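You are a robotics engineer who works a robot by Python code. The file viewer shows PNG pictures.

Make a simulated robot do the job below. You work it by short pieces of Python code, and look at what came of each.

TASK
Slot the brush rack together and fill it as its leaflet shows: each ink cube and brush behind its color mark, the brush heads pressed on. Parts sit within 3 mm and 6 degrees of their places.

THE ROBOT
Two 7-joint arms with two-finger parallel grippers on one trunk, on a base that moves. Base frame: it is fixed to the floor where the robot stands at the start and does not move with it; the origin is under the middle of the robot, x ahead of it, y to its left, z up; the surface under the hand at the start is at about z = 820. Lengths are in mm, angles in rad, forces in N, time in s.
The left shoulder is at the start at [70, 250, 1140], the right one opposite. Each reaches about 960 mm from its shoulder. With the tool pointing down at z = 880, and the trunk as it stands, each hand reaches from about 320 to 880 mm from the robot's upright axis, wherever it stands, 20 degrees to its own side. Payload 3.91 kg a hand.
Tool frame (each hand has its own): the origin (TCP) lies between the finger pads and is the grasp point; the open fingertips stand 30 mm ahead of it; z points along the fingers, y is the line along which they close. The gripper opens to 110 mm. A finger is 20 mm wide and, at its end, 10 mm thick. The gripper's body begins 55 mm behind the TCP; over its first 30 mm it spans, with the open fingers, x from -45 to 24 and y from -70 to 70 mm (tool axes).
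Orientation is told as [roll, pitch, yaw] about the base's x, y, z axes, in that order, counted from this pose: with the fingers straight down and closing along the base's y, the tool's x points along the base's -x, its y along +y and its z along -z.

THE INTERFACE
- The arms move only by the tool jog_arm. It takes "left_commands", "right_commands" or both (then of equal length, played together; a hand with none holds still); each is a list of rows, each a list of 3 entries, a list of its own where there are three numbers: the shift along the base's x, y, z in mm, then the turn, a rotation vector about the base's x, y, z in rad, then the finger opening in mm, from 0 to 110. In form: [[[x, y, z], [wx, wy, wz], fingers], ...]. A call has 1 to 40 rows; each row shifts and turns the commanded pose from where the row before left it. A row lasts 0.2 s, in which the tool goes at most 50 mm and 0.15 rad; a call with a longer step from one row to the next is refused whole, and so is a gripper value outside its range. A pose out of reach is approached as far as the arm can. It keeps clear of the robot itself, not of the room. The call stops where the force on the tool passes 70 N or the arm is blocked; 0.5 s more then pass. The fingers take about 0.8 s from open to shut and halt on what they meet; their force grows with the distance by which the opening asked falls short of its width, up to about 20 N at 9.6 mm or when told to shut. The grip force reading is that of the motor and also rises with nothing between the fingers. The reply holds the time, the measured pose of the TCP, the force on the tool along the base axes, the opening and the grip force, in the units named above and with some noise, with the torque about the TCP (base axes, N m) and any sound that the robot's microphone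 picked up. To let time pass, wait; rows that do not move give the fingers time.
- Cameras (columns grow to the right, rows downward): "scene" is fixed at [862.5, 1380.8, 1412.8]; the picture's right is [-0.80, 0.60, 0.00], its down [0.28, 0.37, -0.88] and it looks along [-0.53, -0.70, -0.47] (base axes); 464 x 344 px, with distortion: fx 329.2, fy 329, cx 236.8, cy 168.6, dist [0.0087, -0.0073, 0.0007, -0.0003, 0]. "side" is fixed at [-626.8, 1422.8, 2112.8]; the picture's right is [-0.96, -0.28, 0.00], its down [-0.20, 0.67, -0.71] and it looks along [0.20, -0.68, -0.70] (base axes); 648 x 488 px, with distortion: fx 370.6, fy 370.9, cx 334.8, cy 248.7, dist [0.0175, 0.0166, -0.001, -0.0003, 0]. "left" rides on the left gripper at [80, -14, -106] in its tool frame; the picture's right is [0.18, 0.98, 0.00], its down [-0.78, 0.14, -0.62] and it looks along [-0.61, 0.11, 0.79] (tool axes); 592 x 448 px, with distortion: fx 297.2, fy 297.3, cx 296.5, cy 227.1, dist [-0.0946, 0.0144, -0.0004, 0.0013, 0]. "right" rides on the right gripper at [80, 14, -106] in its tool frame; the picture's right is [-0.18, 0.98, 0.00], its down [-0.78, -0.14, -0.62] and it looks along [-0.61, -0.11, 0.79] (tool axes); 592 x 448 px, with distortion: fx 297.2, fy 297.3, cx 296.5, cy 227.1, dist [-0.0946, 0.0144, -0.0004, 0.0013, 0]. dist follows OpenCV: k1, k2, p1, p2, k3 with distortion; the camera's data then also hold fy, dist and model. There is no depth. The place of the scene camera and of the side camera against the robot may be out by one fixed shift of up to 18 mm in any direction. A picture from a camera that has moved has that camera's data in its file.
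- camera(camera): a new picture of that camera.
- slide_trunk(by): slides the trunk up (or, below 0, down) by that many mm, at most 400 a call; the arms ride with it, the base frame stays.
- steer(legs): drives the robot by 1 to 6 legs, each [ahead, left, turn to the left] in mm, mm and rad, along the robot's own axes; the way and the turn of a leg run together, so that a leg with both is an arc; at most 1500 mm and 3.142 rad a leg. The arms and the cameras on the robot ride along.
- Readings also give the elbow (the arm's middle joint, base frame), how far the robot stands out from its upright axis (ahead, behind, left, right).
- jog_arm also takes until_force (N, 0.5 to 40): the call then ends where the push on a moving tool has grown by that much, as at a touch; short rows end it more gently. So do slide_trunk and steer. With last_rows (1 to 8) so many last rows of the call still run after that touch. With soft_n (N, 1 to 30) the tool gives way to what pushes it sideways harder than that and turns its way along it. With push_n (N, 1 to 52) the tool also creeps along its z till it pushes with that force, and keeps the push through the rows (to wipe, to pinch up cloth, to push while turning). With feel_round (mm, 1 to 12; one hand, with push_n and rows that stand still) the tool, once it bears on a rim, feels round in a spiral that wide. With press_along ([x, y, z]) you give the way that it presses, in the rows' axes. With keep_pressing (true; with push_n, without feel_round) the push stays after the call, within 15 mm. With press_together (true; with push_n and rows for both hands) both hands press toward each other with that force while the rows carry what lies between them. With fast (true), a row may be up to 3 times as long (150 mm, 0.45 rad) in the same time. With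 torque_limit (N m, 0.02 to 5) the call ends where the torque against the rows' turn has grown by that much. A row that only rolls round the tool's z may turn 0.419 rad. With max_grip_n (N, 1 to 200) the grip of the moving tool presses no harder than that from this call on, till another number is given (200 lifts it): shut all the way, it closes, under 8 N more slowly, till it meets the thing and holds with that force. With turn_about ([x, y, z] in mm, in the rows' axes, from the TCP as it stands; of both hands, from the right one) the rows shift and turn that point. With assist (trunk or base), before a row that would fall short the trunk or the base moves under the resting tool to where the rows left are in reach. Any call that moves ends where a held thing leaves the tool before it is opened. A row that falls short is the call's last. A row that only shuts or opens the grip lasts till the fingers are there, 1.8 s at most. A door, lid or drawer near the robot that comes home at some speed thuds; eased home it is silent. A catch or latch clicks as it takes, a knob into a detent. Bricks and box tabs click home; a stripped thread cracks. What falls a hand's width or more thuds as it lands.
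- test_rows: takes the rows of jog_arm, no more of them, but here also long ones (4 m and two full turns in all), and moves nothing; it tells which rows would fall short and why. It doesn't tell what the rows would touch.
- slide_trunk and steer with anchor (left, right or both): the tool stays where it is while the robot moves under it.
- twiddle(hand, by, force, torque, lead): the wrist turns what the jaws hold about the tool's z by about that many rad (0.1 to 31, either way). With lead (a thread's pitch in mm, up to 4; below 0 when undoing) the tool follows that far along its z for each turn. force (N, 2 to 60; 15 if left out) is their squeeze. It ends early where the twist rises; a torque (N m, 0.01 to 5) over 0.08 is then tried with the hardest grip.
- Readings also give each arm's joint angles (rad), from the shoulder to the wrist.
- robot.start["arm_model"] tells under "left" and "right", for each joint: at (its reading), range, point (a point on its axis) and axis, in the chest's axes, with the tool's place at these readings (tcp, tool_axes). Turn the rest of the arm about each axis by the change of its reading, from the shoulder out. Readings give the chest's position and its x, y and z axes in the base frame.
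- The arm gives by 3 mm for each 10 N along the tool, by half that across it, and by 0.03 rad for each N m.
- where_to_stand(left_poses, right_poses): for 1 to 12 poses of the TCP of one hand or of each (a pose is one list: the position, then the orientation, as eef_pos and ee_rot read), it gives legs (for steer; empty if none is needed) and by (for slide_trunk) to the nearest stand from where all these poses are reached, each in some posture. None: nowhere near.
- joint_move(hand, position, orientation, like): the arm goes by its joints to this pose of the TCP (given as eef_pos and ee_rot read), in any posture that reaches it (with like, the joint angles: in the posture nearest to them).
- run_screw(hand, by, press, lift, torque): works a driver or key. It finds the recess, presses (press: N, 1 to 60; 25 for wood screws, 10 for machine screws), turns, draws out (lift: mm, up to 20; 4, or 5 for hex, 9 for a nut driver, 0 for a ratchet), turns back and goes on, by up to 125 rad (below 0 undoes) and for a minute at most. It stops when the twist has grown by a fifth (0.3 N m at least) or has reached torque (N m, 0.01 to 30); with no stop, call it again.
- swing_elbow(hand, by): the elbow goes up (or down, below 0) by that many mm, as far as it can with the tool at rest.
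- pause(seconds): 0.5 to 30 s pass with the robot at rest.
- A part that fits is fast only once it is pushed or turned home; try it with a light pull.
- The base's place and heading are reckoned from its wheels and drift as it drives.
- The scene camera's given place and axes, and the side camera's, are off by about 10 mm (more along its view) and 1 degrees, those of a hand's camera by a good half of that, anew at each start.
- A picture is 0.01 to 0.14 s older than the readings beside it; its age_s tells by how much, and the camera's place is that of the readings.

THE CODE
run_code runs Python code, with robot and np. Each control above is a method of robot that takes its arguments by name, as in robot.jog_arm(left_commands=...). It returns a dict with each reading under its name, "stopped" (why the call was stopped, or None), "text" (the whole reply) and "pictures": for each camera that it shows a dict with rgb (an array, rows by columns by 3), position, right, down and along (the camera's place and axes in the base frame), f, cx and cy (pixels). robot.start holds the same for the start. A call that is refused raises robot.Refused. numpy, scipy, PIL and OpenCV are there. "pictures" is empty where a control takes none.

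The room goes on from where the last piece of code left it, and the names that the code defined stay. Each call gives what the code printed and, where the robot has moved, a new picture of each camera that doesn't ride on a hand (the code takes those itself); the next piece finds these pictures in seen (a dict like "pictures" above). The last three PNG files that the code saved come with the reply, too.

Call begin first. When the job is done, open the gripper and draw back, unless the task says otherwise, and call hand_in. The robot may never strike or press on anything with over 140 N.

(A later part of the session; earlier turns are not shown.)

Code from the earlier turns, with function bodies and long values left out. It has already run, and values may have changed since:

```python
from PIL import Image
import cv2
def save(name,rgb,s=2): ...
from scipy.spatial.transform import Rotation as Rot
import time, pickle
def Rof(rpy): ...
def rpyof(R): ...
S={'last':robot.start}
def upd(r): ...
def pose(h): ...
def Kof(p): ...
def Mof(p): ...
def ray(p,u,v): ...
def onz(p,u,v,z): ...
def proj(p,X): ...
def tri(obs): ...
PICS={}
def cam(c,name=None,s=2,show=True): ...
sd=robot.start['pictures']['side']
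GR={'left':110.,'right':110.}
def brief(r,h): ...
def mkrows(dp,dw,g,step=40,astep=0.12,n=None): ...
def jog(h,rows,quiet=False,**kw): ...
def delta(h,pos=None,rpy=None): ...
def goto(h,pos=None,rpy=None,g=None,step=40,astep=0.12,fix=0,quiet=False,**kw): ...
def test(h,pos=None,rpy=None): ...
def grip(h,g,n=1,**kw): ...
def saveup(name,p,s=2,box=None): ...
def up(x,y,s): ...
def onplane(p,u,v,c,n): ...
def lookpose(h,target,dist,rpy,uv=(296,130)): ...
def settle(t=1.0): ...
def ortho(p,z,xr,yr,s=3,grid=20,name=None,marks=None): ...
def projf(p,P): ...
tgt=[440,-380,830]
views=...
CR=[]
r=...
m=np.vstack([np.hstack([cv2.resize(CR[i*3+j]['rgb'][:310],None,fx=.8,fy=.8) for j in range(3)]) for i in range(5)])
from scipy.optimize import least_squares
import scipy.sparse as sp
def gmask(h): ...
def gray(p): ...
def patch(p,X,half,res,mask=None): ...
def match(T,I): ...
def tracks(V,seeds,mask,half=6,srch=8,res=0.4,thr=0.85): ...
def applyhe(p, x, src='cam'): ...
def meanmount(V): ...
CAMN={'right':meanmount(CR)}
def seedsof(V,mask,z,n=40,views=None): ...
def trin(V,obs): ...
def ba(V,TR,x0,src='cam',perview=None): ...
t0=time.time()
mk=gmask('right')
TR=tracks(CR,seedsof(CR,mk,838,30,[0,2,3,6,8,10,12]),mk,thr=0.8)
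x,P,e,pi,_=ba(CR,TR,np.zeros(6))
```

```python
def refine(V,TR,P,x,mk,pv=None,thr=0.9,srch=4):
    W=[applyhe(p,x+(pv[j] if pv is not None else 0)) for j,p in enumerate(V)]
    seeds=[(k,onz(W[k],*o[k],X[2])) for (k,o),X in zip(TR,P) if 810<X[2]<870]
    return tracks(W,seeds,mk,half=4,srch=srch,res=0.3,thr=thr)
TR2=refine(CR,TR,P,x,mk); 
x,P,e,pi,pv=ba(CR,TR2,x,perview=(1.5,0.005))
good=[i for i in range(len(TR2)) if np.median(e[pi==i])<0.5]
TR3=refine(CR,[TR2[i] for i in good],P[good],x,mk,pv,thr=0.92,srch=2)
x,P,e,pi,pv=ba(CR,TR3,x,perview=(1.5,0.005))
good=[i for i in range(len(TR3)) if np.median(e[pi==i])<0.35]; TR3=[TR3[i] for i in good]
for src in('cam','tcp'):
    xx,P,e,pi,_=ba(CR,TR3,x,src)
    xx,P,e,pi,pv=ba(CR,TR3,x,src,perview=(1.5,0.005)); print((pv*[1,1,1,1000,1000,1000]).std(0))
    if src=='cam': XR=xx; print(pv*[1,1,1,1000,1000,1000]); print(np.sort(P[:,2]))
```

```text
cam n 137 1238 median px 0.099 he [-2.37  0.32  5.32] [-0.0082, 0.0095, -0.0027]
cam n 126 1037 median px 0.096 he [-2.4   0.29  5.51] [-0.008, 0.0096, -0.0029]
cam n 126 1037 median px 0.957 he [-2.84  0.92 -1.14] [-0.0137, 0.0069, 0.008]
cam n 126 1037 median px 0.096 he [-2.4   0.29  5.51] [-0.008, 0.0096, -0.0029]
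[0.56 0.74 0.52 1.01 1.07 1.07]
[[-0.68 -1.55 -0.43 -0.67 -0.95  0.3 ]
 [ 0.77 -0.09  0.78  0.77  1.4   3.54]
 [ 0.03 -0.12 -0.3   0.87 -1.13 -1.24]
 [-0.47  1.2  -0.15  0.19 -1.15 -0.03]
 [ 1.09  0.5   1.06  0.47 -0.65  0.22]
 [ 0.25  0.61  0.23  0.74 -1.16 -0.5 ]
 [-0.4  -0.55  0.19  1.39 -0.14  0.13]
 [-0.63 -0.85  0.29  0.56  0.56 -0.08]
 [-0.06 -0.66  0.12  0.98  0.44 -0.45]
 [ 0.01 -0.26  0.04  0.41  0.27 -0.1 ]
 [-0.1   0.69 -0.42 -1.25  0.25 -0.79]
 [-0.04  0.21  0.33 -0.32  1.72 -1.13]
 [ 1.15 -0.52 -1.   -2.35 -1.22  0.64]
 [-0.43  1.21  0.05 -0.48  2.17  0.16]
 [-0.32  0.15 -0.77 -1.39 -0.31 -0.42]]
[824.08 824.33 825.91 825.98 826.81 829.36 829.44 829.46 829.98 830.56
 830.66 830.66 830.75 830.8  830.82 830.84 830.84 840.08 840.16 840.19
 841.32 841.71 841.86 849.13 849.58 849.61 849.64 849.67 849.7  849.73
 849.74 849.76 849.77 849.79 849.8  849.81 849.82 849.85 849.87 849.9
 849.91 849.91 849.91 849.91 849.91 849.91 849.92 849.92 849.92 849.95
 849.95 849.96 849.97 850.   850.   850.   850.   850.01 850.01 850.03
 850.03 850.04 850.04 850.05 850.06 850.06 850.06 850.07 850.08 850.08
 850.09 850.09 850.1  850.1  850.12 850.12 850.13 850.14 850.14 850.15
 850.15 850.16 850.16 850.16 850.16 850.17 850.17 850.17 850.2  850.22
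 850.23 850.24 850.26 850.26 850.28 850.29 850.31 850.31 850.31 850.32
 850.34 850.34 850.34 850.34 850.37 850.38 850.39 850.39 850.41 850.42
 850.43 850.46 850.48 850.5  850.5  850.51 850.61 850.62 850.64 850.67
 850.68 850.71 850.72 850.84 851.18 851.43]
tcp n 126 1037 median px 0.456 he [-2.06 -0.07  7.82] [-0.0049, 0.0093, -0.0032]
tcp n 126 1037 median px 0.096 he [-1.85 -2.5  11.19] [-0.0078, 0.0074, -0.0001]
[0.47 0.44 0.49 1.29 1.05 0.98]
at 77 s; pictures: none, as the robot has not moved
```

```python
def gn_ba(W,TR,iters=8,prior=(5.,0.02)):
    # free cameras and points, weak prior on the given camera poses
    W=[dict(p) for p in W]
    for p in W: p['pos0']=np.array(p['position']); p['M0']=Mof(p)
    nv=len(W); P=np.array([trin(W,o) for k,o in TR]); xs=np.zeros((nv,6))
    idx=[[i for i,(k,o) in enumerate(TR) if j in o] for j in range(nv)]
    UV=[np.array([TR[i][1][j] for i in idx[j]]).reshape(-1,2) for j in range(nv)]
    N=6*nv+P.size; pw=1/np.repeat(prior,3)**2
    for it in range(iters):
        H=np.zeros((N,N)); g=np.zeros(N); E=[]
        for j in range(nv):
            sl=np.arange(6*j,6*j+6); H[sl,sl]+=pw; g[sl]+=pw*xs[j]
            if not len(idx[j]): continue
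            c=applyhe(W[j],xs[j]); Pj=P[idx[j]]; u0=projf(c,Pj); r=u0-UV[j]; e=np.linalg.norm(r,axis=1); E+=list(e)
            w=1/(1+(e/(0.3 if it>2 else 3))**2)/0.12**2
            Jc=np.stack([(projf(applyhe(W[j],xs[j]+np.eye(6)[a]*h),Pj)-u0)/h for a,h in enumerate([1e-3]*3+[1e-6]*3)],-1)
            Jp=np.stack([(projf(c,Pj+np.eye(3)[a]*1e-3)-u0)/1e-3 for a in range(3)],-1)
            for n,i in enumerate(idx[j]):
                J=np.hstack([Jc[n],Jp[n]]); ii=np.r_[sl,6*nv+3*i+np.arange(3)]
                H[np.ix_(ii,ii)]+=w[n]*J.T@J; g[ii]+=w[n]*J.T@r[n]
        d=-np.linalg.solve(H+1e-9*np.eye(N),g); xs+=d[:6*nv].reshape(-1,6); P+=d[6*nv:].reshape(-1,3)
    print('median px',np.median(E),[len(i) for i in idx])
    return [applyhe(W[j],xs[j]) for j in range(nv)],P
def handeye(V,C,src,verbose=True):
    c0=np.mean([c['position'] for c in C],0)
    def f(x):
        Rw=Rot.from_rotvec(x[9:12]).as_matrix(); out=[]
        for p,c in zip(V,C):
            q=applyhe(p,x[:6],src)
            pos=c0+(1+x[12])*Rw@(c['position']-c0)+x[6:9]; M=Mof(c)@Rw.T
            out.append(np.r_[q['position']-pos,Rot.from_matrix(Mof(q).T@M).as_rotvec()*300])
        return np.ravel(out)
    s=least_squares(f,np.zeros(13),x_scale=[1]*3+[.003]*3+[1]*3+[.003]*4)
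    cov=np.linalg.inv(s.jac.T@s.jac)*np.mean(s.fun**2)
    print(src,'he',s.x[:3],np.round(s.x[3:6],4).tolist(),'sd',np.sqrt(np.diag(cov))[:3],'scale',round(s.x[12],4),'res',s.fun.reshape(-1,6).std(0))
    if verbose: print(s.fun.reshape(-1,6))
    return s.x
CC,PP=gn_ba([applyhe(p,XR) for p in CR],TR3)
xa=handeye(CR,CC,'cam'); xb=handeye(CR,CC,'tcp')
```

```text
median px 0.09029143773493248 [88, 58, 68, 52, 55, 73, 79, 60, 65, 69, 64, 62, 65, 92, 87]
cam he [-2.46  0.27  5.57] [-0.0081, 0.01, -0.0032] sd [0.22 0.71 1.5 ] scale -0.0002 res [0.77 0.61 0.58 0.4  0.35 0.28]
[[ 1.74  0.44  0.64  0.18  0.36  0.24]
 [-0.74 -0.64  0.48 -1.17 -0.05  0.26]
 [ 0.22 -0.04 -0.27  0.48 -0.23 -0.31]
 [-1.12  0.07 -0.9   0.32 -0.1   0.21]
 [-0.23 -1.51  0.69  0.32 -0.08  0.16]
 [-0.76  0.   -0.11  0.28 -0.43  0.17]
 [ 0.48  0.06  0.45 -0.28 -0.34  0.07]
 [ 0.68 -0.36  0.85 -0.17  0.12 -0.15]
 [ 0.19 -0.55  0.41 -0.27  0.   -0.19]
 [-0.1  -0.13  0.28 -0.1  -0.02 -0.06]
 [ 0.11  0.25 -0.77  0.34 -0.24 -0.24]
 [ 0.39  0.21  0.15  0.25  0.19 -0.64]
 [-1.48  0.74 -0.47  0.06 -0.84  0.4 ]
 [ 0.09  1.21 -0.75 -0.2   0.59 -0.38]
 [ 0.55  0.26 -0.66  0.24  0.47 -0.05]]
tcp he [-1.91 -2.54 11.25] [-0.0079, 0.0077, -0.0004] sd [0.18 0.6  1.27] scale -0.0171 res [0.66 0.47 0.38 0.28 0.44 0.37]
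[[ 0.32  0.39 -0.66 -0.04  0.23 -0.05]
 [ 0.13  0.78  0.37 -0.3  -0.28 -0.28]
 [-0.06  0.09 -0.67  0.36  0.53  0.24]
 [ 0.8  -0.34  0.13  0.45 -0.18  0.57]
 [-1.38 -0.39  0.12  0.18 -0.53  0.04]
 [-0.25  0.04  0.38 -0.3  -0.47 -0.25]
 [-0.16 -0.01  0.12 -0.33  0.14  0.08]
 [-0.92 -0.42  0.27 -0.14  0.1   0.28]
 [-0.1   0.63 -0.02  0.15  0.21 -0.59]
 [-0.09  0.74 -0.07 -0.63 -0.36  0.01]
 [-0.31 -0.25 -0.47  0.23 -0.39  0.39]
 [ 1.16 -0.6   0.63  0.15  0.5  -0.43]
 [-0.33  0.35  0.08 -0.02 -0.53  0.02]
 [ 0.07 -0.76 -0.44 -0.14 -0.28 -0.54]
 [ 1.13 -0.24  0.23  0.12  1.02  0.68]]
at 77 s; pictures: none, as the robot has not moved
```

```python
def toolpose_raw(p):
    # mean of the pose reading and of the pose that the camera's data give
    t,Mc=CAMN[p['hand']]; M=p.get('M0',Mof(p)); pos=p.get('pos0',p['position'])
    Ra=Rof(p['rpy']); U,_,Vt=np.linalg.svd(M.T@Mc); Rb=U@Vt
    U,_,Vt=np.linalg.svd(Ra+Rb); R=U@Vt
    return (p['tcp']+pos-Rb@t)/2,R
def fitmount(V,C,h):
    c0=np.mean([c['position'] for c in C],0); t0,M0=CAMN[h]
    def f(x):
        Rw=Rot.from_rotvec(x[9:12]).as_matrix(); out=[]
        t=t0+x[:3]; Mc=Rot.from_rotvec(x[3:6]).as_matrix().T@M0
        for p,c in zip(V,C):
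            T,R=toolpose_raw(p)
            pos=c0+(1+x[12])*Rw@(c['position']-c0)+x[6:9]; M=Mof(c)@Rw.T
            out.append(np.r_[T+R@t-pos,Rot.from_matrix((Mc@R.T).T@M).as_rotvec()*300])
        return np.ravel(out)
    s=least_squares(f,np.zeros(13),x_scale=[1]*3+[.003]*3+[1]*3+[.003]*4)
    cov=np.linalg.inv(s.jac.T@s.jac)*np.mean(s.fun**2)
    print('dt',s.x[:3],np.round(s.x[3:6],4).tolist(),'sd',np.sqrt(np.diag(cov))[:3],'scale',round(s.x[12],4),'res',s.fun.reshape(-1,6).std(0),'world',s.x[6:9],s.x[9:12]*1000)
    return t0+s.x[:3],Rot.from_rotvec(s.x[3:6]).as_matrix().T@M0
MOUNT={'right':fitmount(CR,CC,'right')}; print(MOUNT['right'][0])
def toolcam(p,mount=None):
    t,M=mount or MOUNT[p['hand']]; q=dict(p); q['position']=t; q['right'],q['down'],q['along']=M; return q
def zoom(p,box,s,pts=(),name=None,lines=(),flip=False):
    x0,y0,x1,y1=[int(b) for b in box]; x0=max(x0,0);y0=max(y0,0)
    im=cv2.resize(p['rgb'][y0:y1,x0:x1],None,fx=s,fy=s,interpolation=cv2.INTER_CUBIC)
    cv=lambda uv:(int(round(((uv[0]-x0+.5)*s-.5)*16)),int(round(((uv[1]-y0+.5)*s-.5)*16)))
    for L in lines:
        for a,b in zip(L[:-1],L[1:]): cv2.line(im,cv(a),cv(b),(0,255,255),1,cv2.LINE_AA,4)
    for uv in pts: cv2.circle(im,cv(uv),32,(255,0,0),-1,cv2.LINE_AA,4)
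    if flip: im=np.ascontiguousarray(im[::-1,::-1])
    if name: Image.fromarray(im).save(name+'.png')
    return im
p=PICS['lfb']; tc=toolcam(p)
ims=[]
for y,box in((-55,(130,160,230,260)),(55,(390,125,490,225))):
    L=projf(tc,np.array([[10,y,-10],[10,y,30],[-10,y,30],[-10,y,-10]],float)); print(L)
    ims.append(zoom(p,box,7,lines=[L]))
save('m',np.hstack(ims),1)
```

```text
dt [-3.82 -2.91  7.33] [-0.008, 0.0088, -0.0018] sd [0.32 0.16 1.12] scale -0.0086 res [0.53 0.34 0.38 0.3  0.34 0.26] world [ 0.4  -0.02 -3.15] [ 0.12  0.07 -1.43]
[ 76.23  11.56 -98.8 ]
[[160.52 239.6 ]
 [188.1  187.93]
 [202.17 219.01]
 [180.73 273.29]]
[[443.96 199.23]
 [410.25 152.57]
 [408.13 188.64]
 [437.43 240.13]]
at 77 s; pictures: m.png
```

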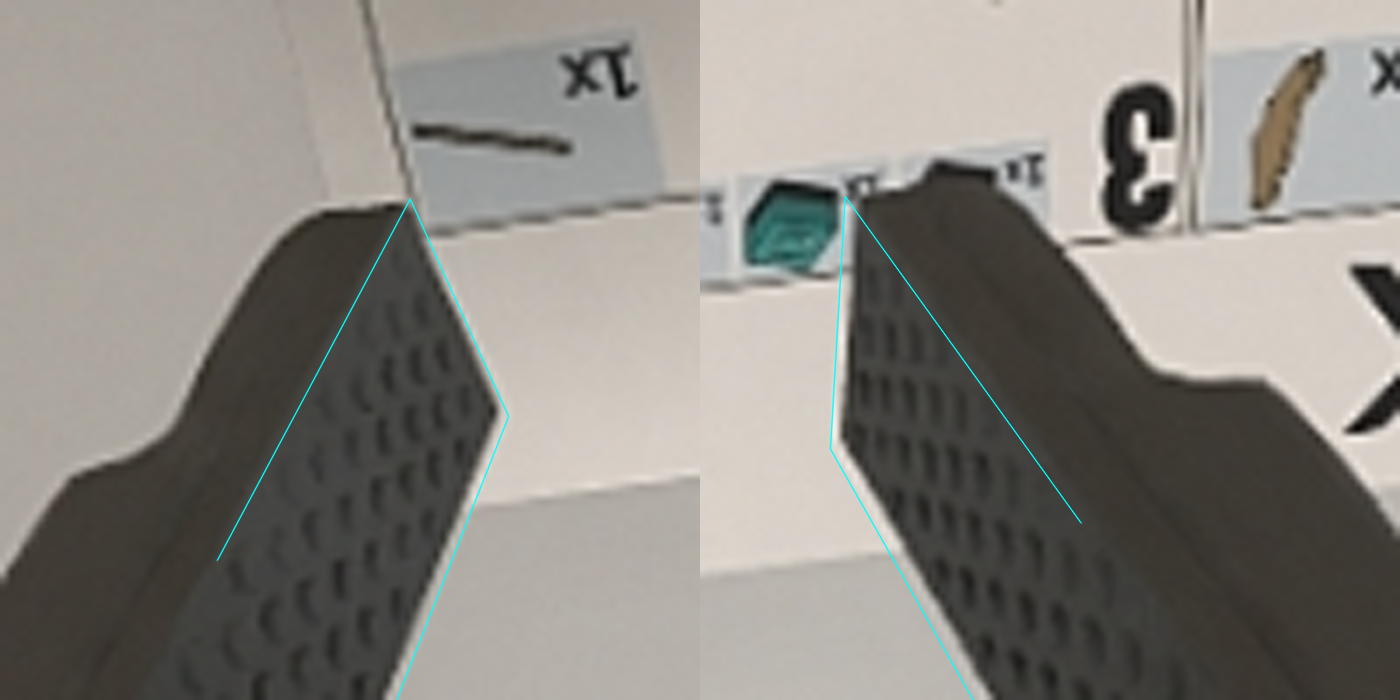

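```python
def fixcam(p):
    q=dict(p); q['pos0']=p.get('pos0',p['position']); q['M0']=p.get('M0',Mof(p))
    T,R=toolpose_raw(q); t,Mc=MOUNT[p['hand']]
    q['T'],q['R']=T,R; q['position']=T+R@t; q['right'],q['down'],q['along']=Mc@R.T
    return q
CRf,PPr=gn_ba([fixcam(p) for p in CR],TR3,prior=(0.7,0.002))
print(np.percentile(PPr[:,2],[0,5,10,50]))
ims=[ortho(CRf[i],839,(470,540),(-335,-265),s=7,grid=10) for i in (3,5,14)]
ims2=[ortho(p,845,(240,310),(-400,-330),s=7,grid=10) for p in (CRf[8],CRf[11],fixcam(PICS['s3']))]
save('m',np.vstack([np.hstack(ims),np.hstack(ims2)]),1)
a=ortho(CRf[8],840,(470,800),(-420,-340),s=3);b=ortho(fixcam(PICS['s1']),840,(470,800),(-420,-340),s=3);c=ortho(CRf[3],840,(470,800),(-420,-340),s=3)
save('m2',np.hstack([a,b,c]),1)
```

```text
median px 0.09058115850659265 [88, 58, 68, 52, 55, 73, 79, 60, 65, 69, 64, 62, 65, 92, 87]
[823.22 828.59 829.91 848.98]
at 77 s; pictures: m.png, m2.png
```

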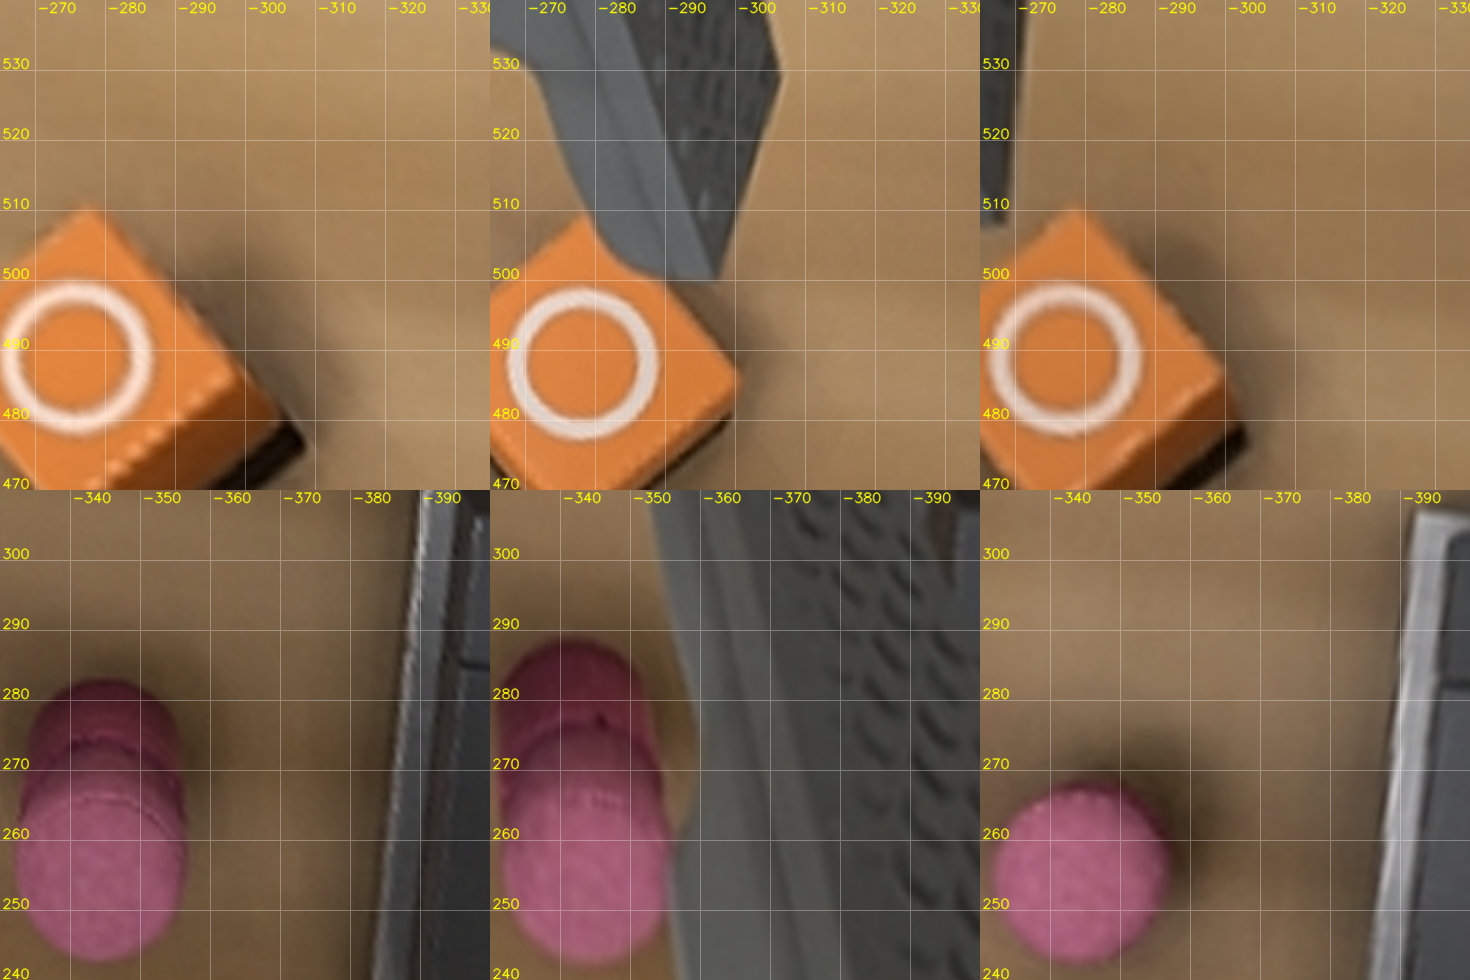

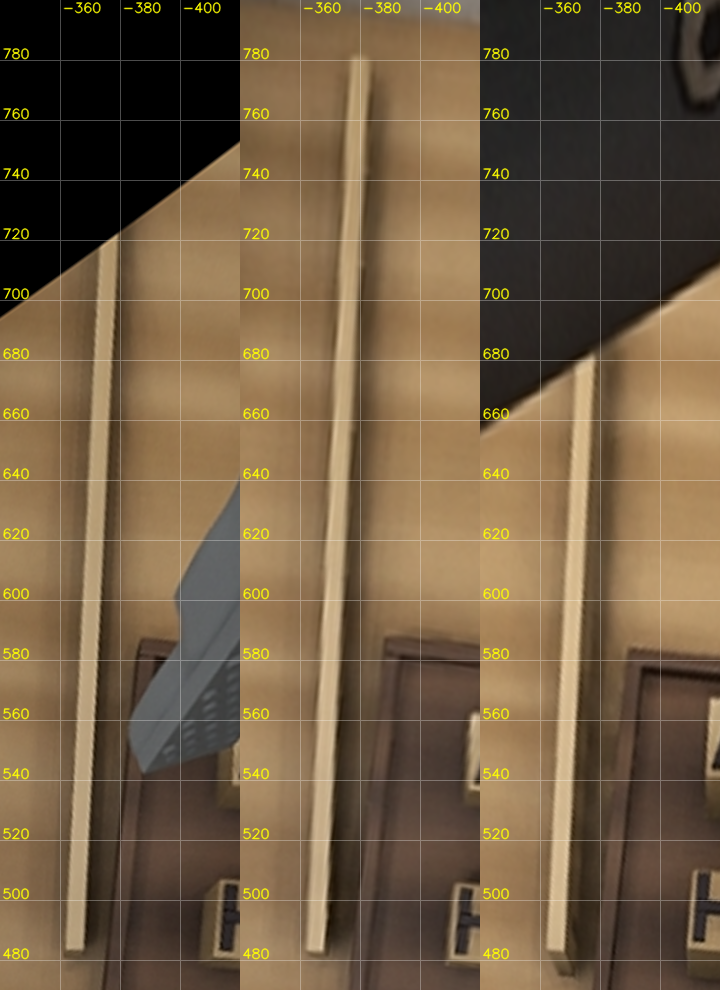

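```python
a=ortho(fixcam(PICS['s1']),843,(450,520),(-315,-245),s=7,grid=10); b=ortho(CRf[13],843,(450,520),(-315,-245),s=7,grid=10); c=ortho(CRf[4],843,(450,520),(-315,-245),s=7,grid=10)
save('m',np.hstack([a,b,c]),1)
ortho(PICS['s5'],822,(220,720),(100,760),s=2,name='m2')
for poses in ([[450,290,860,0,0,0]],[[450,290,860,0,0,0.7]],[[450,290,860,0,0,0.7],[255,-344,856,0,0,-1.57],[487,-277,856,0,0,0.7]]):
    print(robot.where_to_stand(right_poses=poses)['text'])
```

```text
legs: [[75.0, 75.0, 0.0]]
by: 0.0
legs: [[75.0, 75.0, 0.0]]
by: 0.0
legs: [[75.0, 75.0, 0.0]]
by: 0.0
at 77 s; pictures: scene, side, m.png, m2.png
```

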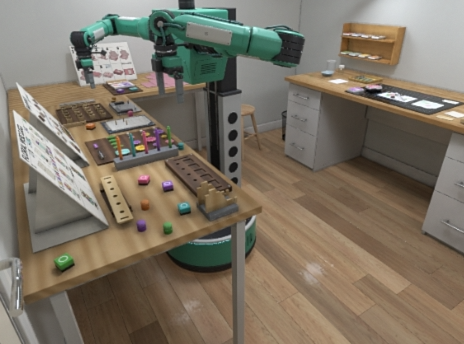

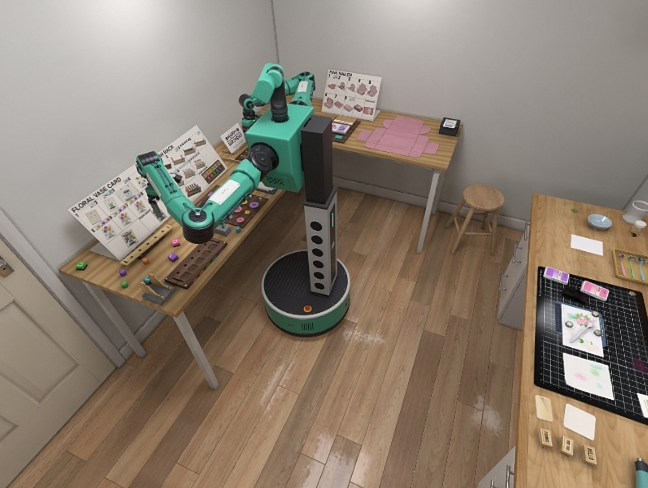

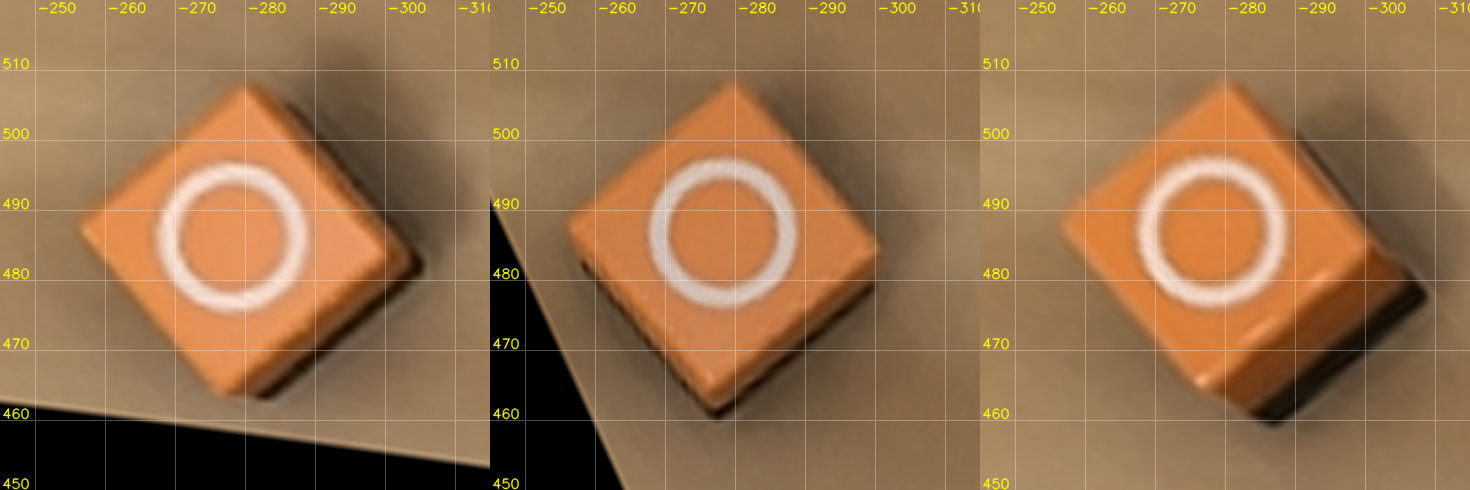

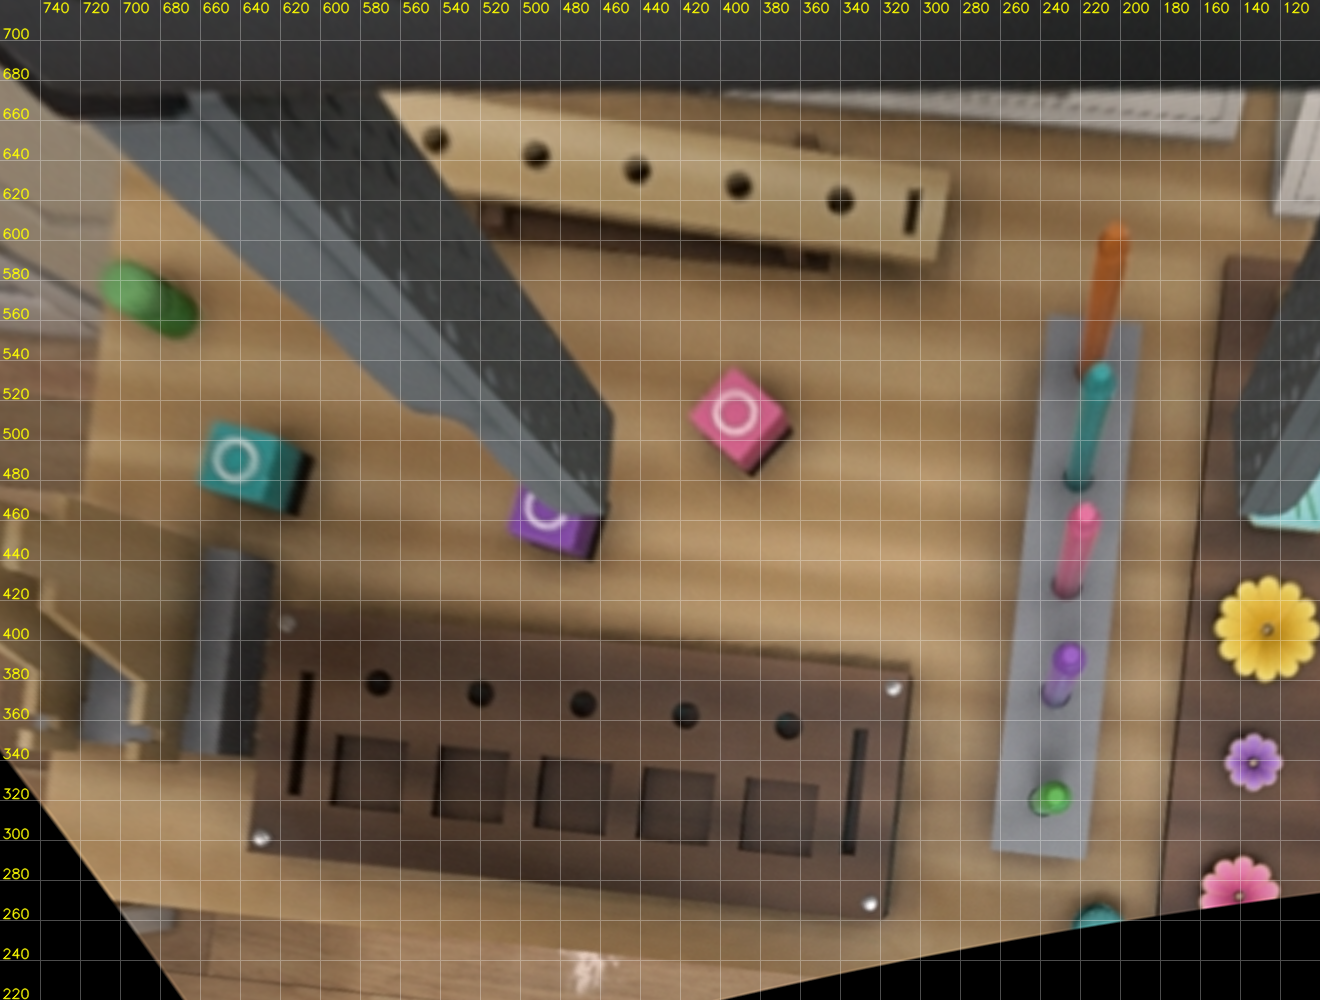

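```python
print('legs',onz(sd,213,387,0),onz(sd,141,352,0),onz(sd,421,253,0))
tgt=[410,60,835]
views=[(0,0,0,290),(0,-0.25,0,320),(-0.2,0.25,-0.2,300),(0,0,0.6,290),(0,0.2,1.1,290),(0,0,1.5,290),(0.25,0.1,0.3,300),(0,0,-0.6,280),(-0.25,0.1,-0.9,300),(0,0.2,-1.2,290),(0,-0.15,-1.6,320),(0,0,-1.6,275),(0,0,-1.0,350),(0,0,-0.1,350)]
CL=[]
goto('left',[420,250,1100],[0,0,0],quiet=True)
for i,v in enumerate(views):
    q=lookpose('left',tgt,v[3],v[:3],(296,120))
    dp,dw=delta('left',q,v[:3]); t=robot.test_rows(left_commands=mkrows(dp,dw,110))['text']
    if 'every row' not in t: print(i,t); continue
    r=goto('left',q,v[:3],quiet=True)
    if r['stopped']: break
    settle(1.5); p=cam('left','cl%d'%i,show=False); CL.append(p); print(i,q,p['tcp']-q)
CAMN['left']=meanmount(CL)
mk=gmask('left')
m=np.vstack([np.hstack([cv2.resize((CL[(i*3+j)%len(CL)]['rgb']*(0.6+0.4*(mk>0))[...,None]).astype(np.uint8)[:310],None,fx=.8,fy=.8) for j in range(3)]) for i in range(5)]); save('m',m,1)
```

```text
legs [335.41 676.09   0.  ] [883.81 596.23   0.  ] [-704.81 -779.8     0.  ]
0 left hand would fall short: row 5, 6 (row 5: joint 1, 2 at its end (1 is at the shoulder); short by 33.0 mm and 0.0 rad; another posture of the arm reaches the last pose; with assist the robot looks for a place from which the rows are in reach)
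1 left hand would fall short: row 5, 6 (row 5: joint 1, 2 at its end (1 is at the shoulder); short by 35.0 mm and 0.035 rad; another posture of the arm reaches the last pose; with assist the robot looks for a place from which the rows are in reach)
2 left hand would fall short: row 5 (row 5: joint 1, 2 at its end (1 is at the shoulder); short by 35.0 mm and 0.07 rad; another posture of the arm reaches the last pose; with assist the robot looks for a place from which the rows are in reach)
3 left hand would fall short: row 5, 6 (row 5: joint 1, 2 at its end (1 is at the shoulder); short by 38.0 mm and 0.105 rad; another posture of the arm reaches the last pose; with assist the robot looks for a place from which the rows are in reach)
4 left hand would fall short: row 9, 10 (row 9: joint 1, 2 at its end (1 is at the shoulder); short by 8.0 mm and 0.035 rad; another posture of the arm reaches the last pose; with assist the robot looks for a place from which the rows are in reach)
5 left hand would fall short: row 9, 10, 11, 12, 13 (row 9: joint 1, 2 at its end (1 is at the shoulder); short by 7.0 mm and 0.035 rad; another posture of the arm reaches the last pose; with assist the robot looks for a place from which the rows are in reach)
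6 left hand would fall short: row 4, 5, 6, 7 (row 4: joint 1, 2 at its end (1 is at the shoulder); short by 18.0 mm and 0.035 rad; another posture of the arm reaches the last pose; with assist the robot looks for a place from which the rows are in reach)
7 left hand would fall short: row 5, 6 (row 5: joint 1, 2 at its end (1 is at the shoulder); short by 32.0 mm and 0.087 rad; another posture of the arm reaches the last pose; with assist the robot looks for a place from which the rows are in reach)
8 left hand would fall short: row 7, 8 (row 7: joint 1, 2 at its end (1 is at the shoulder); short by 16.0 mm and 0.07 rad; another posture of the arm reaches the last pose; with assist the robot looks for a place from which the rows are in reach)
9 left hand would fall short: row 7, 8, 9, 10, 11 (row 7: joint 1, 2 at its end (1 is at the shoulder); short by 19.0 mm and 0.105 rad; another posture of the arm reaches the last pose; with assist the robot looks for a place from which the rows are in reach)
10 [ 407.08  109.93 1026.53] [ 1.32  0.27 -2.83]
11 left hand would fall short: row 1, 2 (row 1: joint 1, 2 at its end (1 is at the shoulder); short by 18.0 mm and 0.052 rad; another posture of the arm reaches the last pose; with assist the robot looks for a place from which the rows are in reach)
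12 left hand would fall short: row 4, 5, 6 (row 4: joint 1, 2 at its end (1 is at the shoulder); short by 9.0 mm and 0.105 rad; another posture of the arm reaches the last pose; with assist the robot looks for a place from which the rows are in reach)
13 left hand would fall short: row 5, 6, 7, 8, 9, 10, 11, 12, 13 (row 5: joint 1, 2 at its end (1 is at the shoulder); short by 7.0 mm and 0.122 rad; another posture of the arm reaches the last pose; with assist the robot looks for a place from which the rows are in reach)
at 85 s; pictures: scene, side, m.png
```

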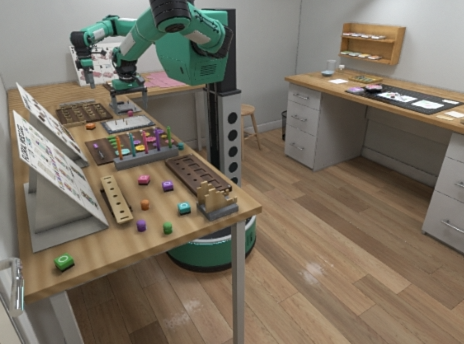

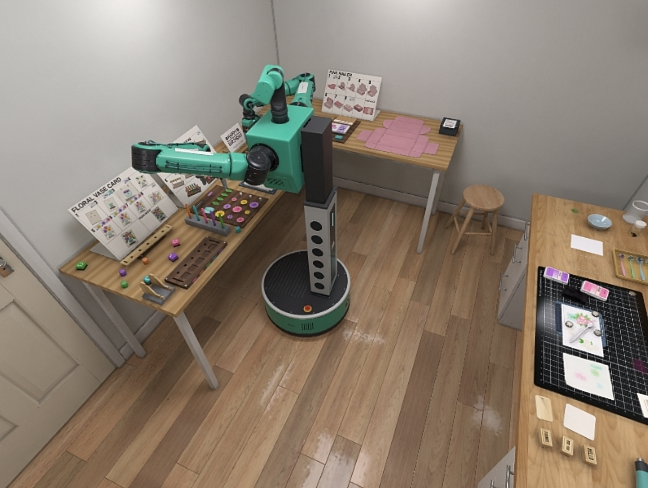

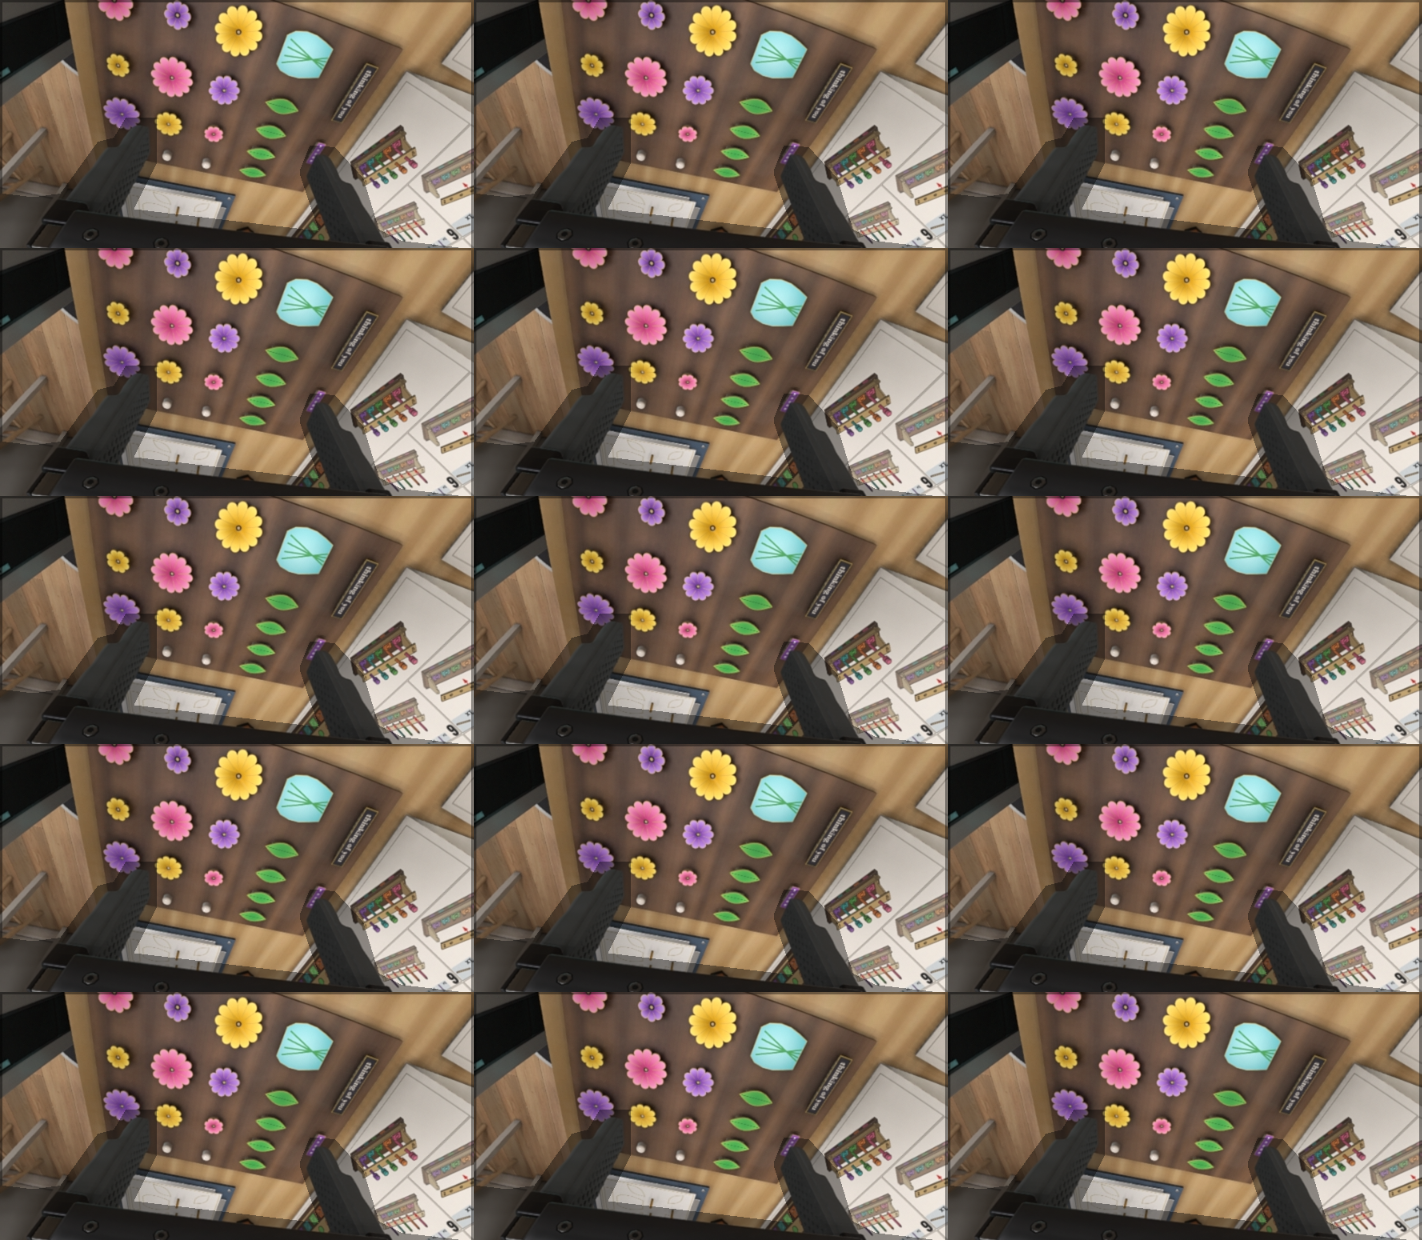

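```python
AM=robot.start['arm_model']
def chest():
    r=S['last']; return np.array(r['chest position'],float),np.array(r['chest axes'],float).T
def fk(h,q,ch=None):
    m=AM[h]; R=np.eye(3); t=np.zeros(3); pts=[]; axs=[]
    for i in range(7):
        a=np.array(m['axis'][i],float); a/=np.linalg.norm(a); p=np.array(m['point'][i],float)
        pts.append(R@p+t); axs.append(R@a)
        Ri=Rot.from_rotvec(a*(q[i]-m['at'][i])).as_matrix()
        t=R@(p-Ri@p)+t; R=R@Ri
    c,C=ch or chest()
    return c+C@(R@np.array(m['tcp'])+t),C@R@np.array(m['tool_axes']).T,c+np.array(pts)@C.T
def ik(h,pos,rpy,q0,ch=None,w=0.5):
    rg=np.array(AM[h]['range']); mid=rg.mean(1); hw=(rg[:,1]-rg[:,0])/2; Rt=Rof(rpy)
    def f(q):
        p,R,_=fk(h,q,ch); return np.r_[p-pos,Rot.from_matrix(R@Rt.T).as_rotvec()*300,w*((q-mid)/hw)**3]
    s=least_squares(f,np.clip(q0,rg[:,0]+1e-3,rg[:,1]-1e-3),bounds=(rg[:,0],rg[:,1]),max_nfev=100)
    return s.x,np.linalg.norm(s.fun[:6]),np.min(np.minimum(s.x-rg[:,0],rg[:,1]-s.x))
for h in('left','right'):
    q=S['last'][h+'_joint angles']; p,R,pts=fk(h,q); print(h,q,p,rpyof(R),pose(h),pts[3])
rng=np.random.default_rng(0)
for i in range(14):
    rg=np.array(AM['left']['range']); q,e,mg=ik('left',np.array([450,380,1120]),[0,0,0],rng.uniform(rg[:,0],rg[:,1]))
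    if e<1: print(q,round(mg,2),fk('left',q)[2][3])
```

```text
left [-1.155, 2.512, 0.998, 2.288, 1.639, -0.962, -0.056] [ 407.    107.73 1025.66] [-0.   -0.15 -1.6 ] (array([ 408.4,  110.2, 1023.7]), array([-0.  , -0.16, -1.6 ])) [ 380.5   468.96 1375.29]
right [1.698, 1.386, -1.772, 2.248, -1.6, 1.501, -2.18] [ 419.01 -375.45 1038.05] [-0.   0.  -0.1] (array([ 421.6, -375. , 1036.7]), array([-0.  ,  0.01, -0.1 ])) [ 163.8  -642.21 1255.28]
[ 2.47 -0.36  2.43  2.14 -2.22 -0.88 -1.16] 0.04 [ 318.39  119.06 1537.93]
[ 2.47 -0.36  2.43  2.14 -2.22 -0.88 -1.16] 0.04 [ 318.39  119.06 1537.93]
[-0.45  2.04  0.41  2.14 -1.25  1.27 -2.42] 0.37 [ 170.01  600.14 1411.95]
[ 1.76  1.34 -1.6   2.14 -1.45  1.67 -2.33] 0.34 [ 181.24  631.97 1271.02]
[-0.45  2.04  0.41  2.14 -1.25  1.27 -2.42] 0.37 [ 170.01  600.14 1411.95]
[ 1.75  1.34 -1.6   2.14  1.69 -1.67  0.81] 0.34 [ 181.26  632.   1270.45]
[-0.44  2.05  0.39  2.14  1.89 -1.27  0.72] 0.37 [ 169.96  598.62 1415.25]
[ 2.5  -0.32  2.47  2.14  0.87  0.83  2.03] 0.08 [ 312.01  132.52 1548.81]
[ 1.75  1.34 -1.6   2.14  1.69 -1.67  0.81] 0.34 [ 181.25  632.   1270.48]
at 85 s; pictures: none, as the robot has not moved
```

```python
goto('left',[400,300,1100],[0,0,-0.8],quiet=True)
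goto('left',[420,520,1200],[0,0,0])
print(S['last']['left_joint angles'],S['last']['left_elbow'])
q,e,mg=ik('left',np.array([420,520,1200]),[0,0,0],[1.75,1.34,-1.6,2.14,1.69,-1.67,0.81]); print(q,e,mg)
q0=np.array(S['last']['left_joint angles'])
for s in np.linspace(0,1,7): 
    p,R,pts=fk('left',q0+(q-q0)*s); print(p,pts[3])
```

```text
left pos [ 420.   521.  1198.7] rot [0.0, -0.004, 0.005] F [-0.5 -0.1  0.7] w 110.0 gf 0.0 stop None t 89.0
[-0.295, 1.599, 0.674, 1.962, 1.745, -1.904, 0.44] [93.6, 650.0, 1263.5]
[ 1.62  1.54 -1.22  1.95  1.73 -1.93  0.43] 0.0012685172170795395 0.0725293504605613
[ 416.59  518.88 1201.54] [  91.65  647.38 1265.6 ]
[ 413.95  522.98 1200.34] [  88.16  647.69 1262.44]
[ 412.87  524.97 1198.58] [  87.    647.88 1258.58]
[ 413.37  525.02 1197.07] [  88.14  647.92 1255.1 ]
[ 415.15  523.65 1196.51] [  91.13  647.81 1253.03]
[ 417.6   521.67 1197.42] [  95.11  647.57 1253.06]
[ 420.  520. 1200.] [  99.02  647.26 1255.51]
at 89 s; pictures: scene, side
```

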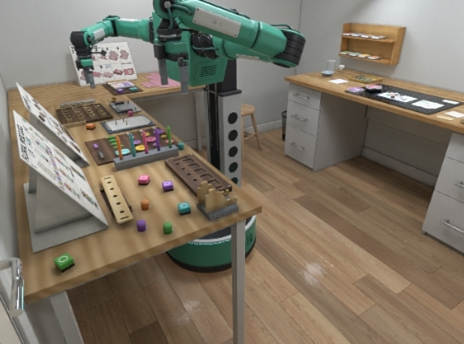

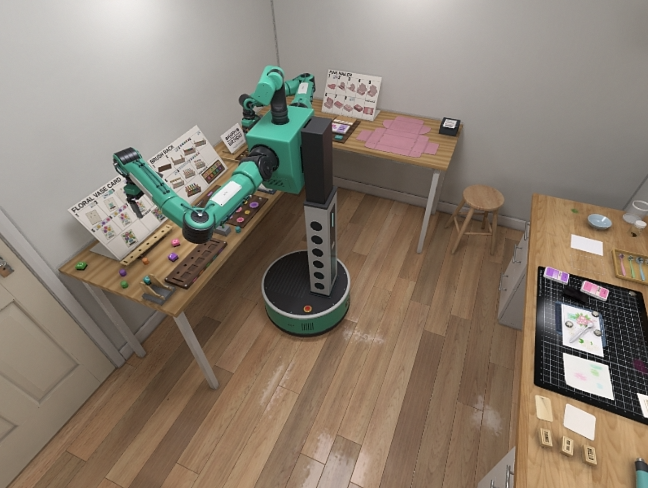

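```python
r=upd(robot.joint_move(hand='left',position=[420,520,1200],orientation=[0,0,0],like=q.tolist())); brief(r,'left'); print(r['left_joint angles'])
CL=[]
goto('left',[420,250,1100],[0,0,0],quiet=True)
def reach(h,q,rp):
    dp,dw=delta(h,q,rp); t=robot.test_rows(**{h+'_commands':mkrows(dp,dw,GR[h])})['text']
    if 'every row' not in t: print(t); return False
    return True
for i,v in enumerate(views):
    q=lookpose('left',tgt,v[3],v[:3],(296,120))
    if not reach('left',q,v[:3]): continue
    r=goto('left',q,v[:3],quiet=True)
    if r['stopped']: break
    settle(1.5); p=cam('left','cl%d'%i,show=False); CL.append(p); print(i,q,p['tcp']-q)
CAMN['left']=meanmount(CL)
mk=gmask('left'); print(S['last']['left_joint angles'])
TL=tracks(CL,seedsof(CL,mk,835,35,[0,2,3,5,7,9,11]),mk,thr=0.8); print(len(TL))
x,P,e,pi,pv=ba(CL,TL,np.zeros(6),perview=(1.5,0.005))
for k in range(2):
    good=[i for i in range(len(TL)) if np.median(e[pi==i])<0.6]
    TL=refine(CL,[TL[i] for i in good],P[good],x,mk,pv,thr=0.92,srch=3)
    x,P,e,pi,pv=ba(CL,TL,x,perview=(1.5,0.005))
TL=[TL[i] for i in range(len(TL)) if np.median(e[pi==i])<0.35]
CCL,PPL=gn_ba([applyhe(p,x) for p in CL],TL)
MOUNT['left']=fitmount(CL,CCL,'left'); print(MOUNT['left'][0])
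p=PICS['s4']; tc=toolcam(p); ims=[]
for y,box in((-55,(120,140,220,240)),(55,(360,170,460,270))):
    L=projf(tc,np.array([[10,y,-10],[10,y,30],[-10,y,30],[-10,y,-10]],float))
    ims.append(zoom(p,box,7,lines=[L]))
save('m',np.hstack(ims),1)
```

```text
left pos [ 420.2  520.5 1199.9] rot [-0.003, 0.0, 0.003] F [-0.5  0.1  0. ] w 110.0 gf 0.1 stop None t 94.3
[-0.574, 1.611, 0.988, 1.946, 1.765, -1.936, 0.445]
left hand would fall short: row 5, 6 (row 5: joint 1, 2 at its end (1 is at the shoulder); short by 31.0 mm and 0.0 rad; another posture of the arm reaches the last pose; with assist the robot looks for a place from which the rows are in reach)
left hand would fall short: row 5, 6 (row 5: joint 1, 2 at its end (1 is at the shoulder); short by 34.0 mm and 0.035 rad; another posture of the arm reaches the last pose; with assist the robot looks for a place from which the rows are in reach)
left hand would fall short: row 5 (row 5: joint 1, 2 at its end (1 is at the shoulder); short by 32.0 mm and 0.052 rad; another posture of the arm reaches the last pose; with assist the robot looks for a place from which the rows are in reach)
left hand would fall short: row 5, 6 (row 5: joint 1, 2 at its end (1 is at the shoulder); short by 36.0 mm and 0.087 rad; another posture of the arm reaches the last pose; with assist the robot looks for a place from which the rows are in reach)
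left hand would fall short: row 9, 10 (row 9: joint 1, 2 at its end (1 is at the shoulder); short by 5.0 mm and 0.017 rad; another posture of the arm reaches the last pose; with assist the robot looks for a place from which the rows are in reach)
left hand would fall short: row 9, 10, 11, 12, 13 (row 9: joint 1, 2 at its end (1 is at the shoulder); short by 5.0 mm and 0.035 rad; another posture of the arm reaches the last pose; with assist the robot looks for a place from which the rows are in reach)
left hand would fall short: row 4, 5, 6, 7 (row 4: joint 1, 2 at its end (1 is at the shoulder); short by 17.0 mm and 0.017 rad; another posture of the arm reaches the last pose; with assist the robot looks for a place from which the rows are in reach)
left hand would fall short: row 5, 6 (row 5: joint 1, 2 at its end (1 is at the shoulder); short by 31.0 mm and 0.087 rad; another posture of the arm reaches the last pose; with assist the robot looks for a place from which the rows are in reach)
left hand would fall short: row 7, 8 (row 7: joint 1, 2 at its end (1 is at the shoulder); short by 14.0 mm and 0.052 rad; another posture of the arm reaches the last pose; with assist the robot looks for a place from which the rows are in reach)
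left hand would fall short: row 7, 8, 9, 10, 11 (row 7: joint 1, 2 at its end (1 is at the shoulder); short by 18.0 mm and 0.087 rad; another posture of the arm reaches the last pose; with assist the robot looks for a place from which the rows are in reach)
10 [ 407.08  109.93 1026.53] [ 0.62 -0.43 -0.13]
left hand would fall short: row 1, 2 (row 1: joint 1, 2 at its end (1 is at the shoulder); short by 15.0 mm and 0.035 rad; another posture of the arm reaches the last pose; with assist the robot looks for a place from which the rows are in reach)
left hand would fall short: row 4, 5, 6 (row 4: joint 1, 2 at its end (1 is at the shoulder); short by 5.0 mm and 0.052 rad; another posture of the arm reaches the last pose; with assist the robot looks for a place from which the rows are in reach)
left hand would fall short: row 5, 6, 7, 8, 9, 10, 11, 12, 13 (row 5: joint 1, 2 at its end (1 is at the shoulder); short by 3.0 mm and 0.052 rad; another posture of the arm reaches the last pose; with assist the robot looks for a place from which the rows are in reach)
[-1.131, 2.512, 1.004, 2.292, 1.667, -0.974, -0.063]
Traceback (most recent call last):
  File "code21", line 17, in <module>
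    TL=tracks(CL,seedsof(CL,mk,835,35,[0,2,3,5,7,9,11]),mk,thr=0.8); print(len(TL))
                 ~~~~~~~^^^^^^^^^^^^^^^^^^^^^^^^^^^^^^^
  File "code12", line 63, in seedsof
    c=cv2.goodFeaturesToTrack(gray(V[k]),n,0.05,14,mask=mask,blockSize=7)
                                   ~^^^
IndexError: list index out of range
at 102 s; pictures: scene, side
```

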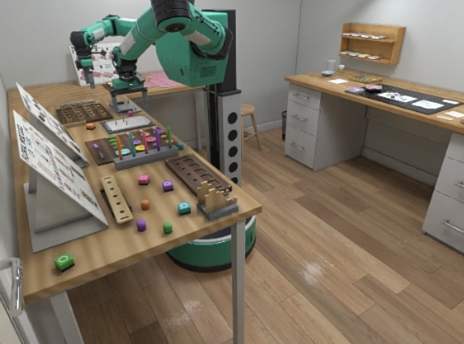

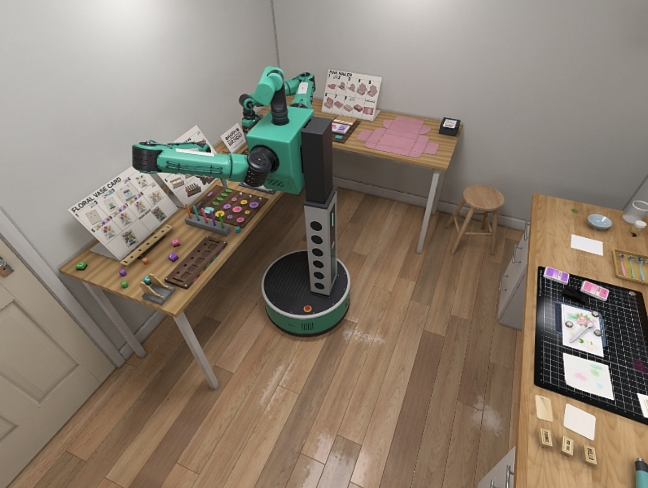

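```python
goto('left',[400,300,1100],[0,0,-0.8],quiet=True)
goto('left',[420,520,1170],[0,0,0])
q0=np.array(S['last']['left_joint angles']); print(q0)
T=[520,380,1140]
q,e,mg=ik('left',np.array(T),[0,0,0],[1.75,1.0,-1.5,2.0,1.69,-1.67,0.81]); print(q,e,mg)
for s in np.linspace(0,1,5): 
    p,R,pts=fk('left',q0+(q-q0)*s); print(p,pts[3])
r=upd(robot.joint_move(hand='left',position=T,orientation=[0,0,0],like=q.tolist())); print(r['text'])
```

```text
left pos [ 421.8  519.  1169.7] rot [0.002, 0.005, 0.0] F [-0.3  0.3 -0.5] w 110.0 gf 0.1 stop None t 106.3
[-0.34  1.58  0.67  1.98  1.72 -1.87  0.44]
[ 1.87  1.18 -1.71  1.91  1.73 -1.67  0.73] 0.0005149520480641232 0.33902730004714243
[ 418.7   517.17 1174.62] [  90.84  648.79 1254.51]
[ 429.57  503.73 1135.45] [  96.48  647.71 1214.49]
[ 462.7   454.42 1111.81] [ 141.04  640.24 1193.93]
[ 497.46  399.63 1115.01] [ 199.18  627.42 1218.76]
[ 520.  380. 1140.] [ 233.29  611.44 1290.98]
time_s: 111.9
left_eef_pos: [518.9, 380.5, 1140.7]
left_ee_rot: [-0.002, 0.001, 0.001]
left_force: [0.2, -0.7, 1.1]
left_wrist_torque: [0.02, 0.03, 0.0]
left_gripper_width: 110.0
left_gripper_force: 0.0
left_joint angles: [1.81, 1.19, -1.62, 1.925, 1.714, -1.698, 0.742]
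left_elbow: [233.0, 611.4, 1285.1]
right_eef_pos: [421.0, -373.8, 1039.5]
right_ee_rot: [-0.004, 0.005, -0.097]
right_force: [0.6, -0.2, 0.3]
right_wrist_torque: [0.0, 0.04, -0.02]
right_gripper_width: 110.1
right_gripper_force: 0.0
right_joint angles: [1.833, 1.379, -1.897, 2.248, -1.578, 1.489, -2.182]
right_elbow: [164.2, -638.3, 1262.9]
trunk travel left (down, up): [-676.0, 264.0]
robot x, y, heading: [-2.2, -1.7, -0.002]
stands out: [575.0, 290.0, 688.0, 715.0]
chest position: [3.8, -0.4, 1243.8]
chest axes: [[1.0, 0.0, -0.0029], [0.0, 1.0, -0.0001], [0.0029, 0.0001, 1.0]]
at 112 s; pictures: scene, side
```

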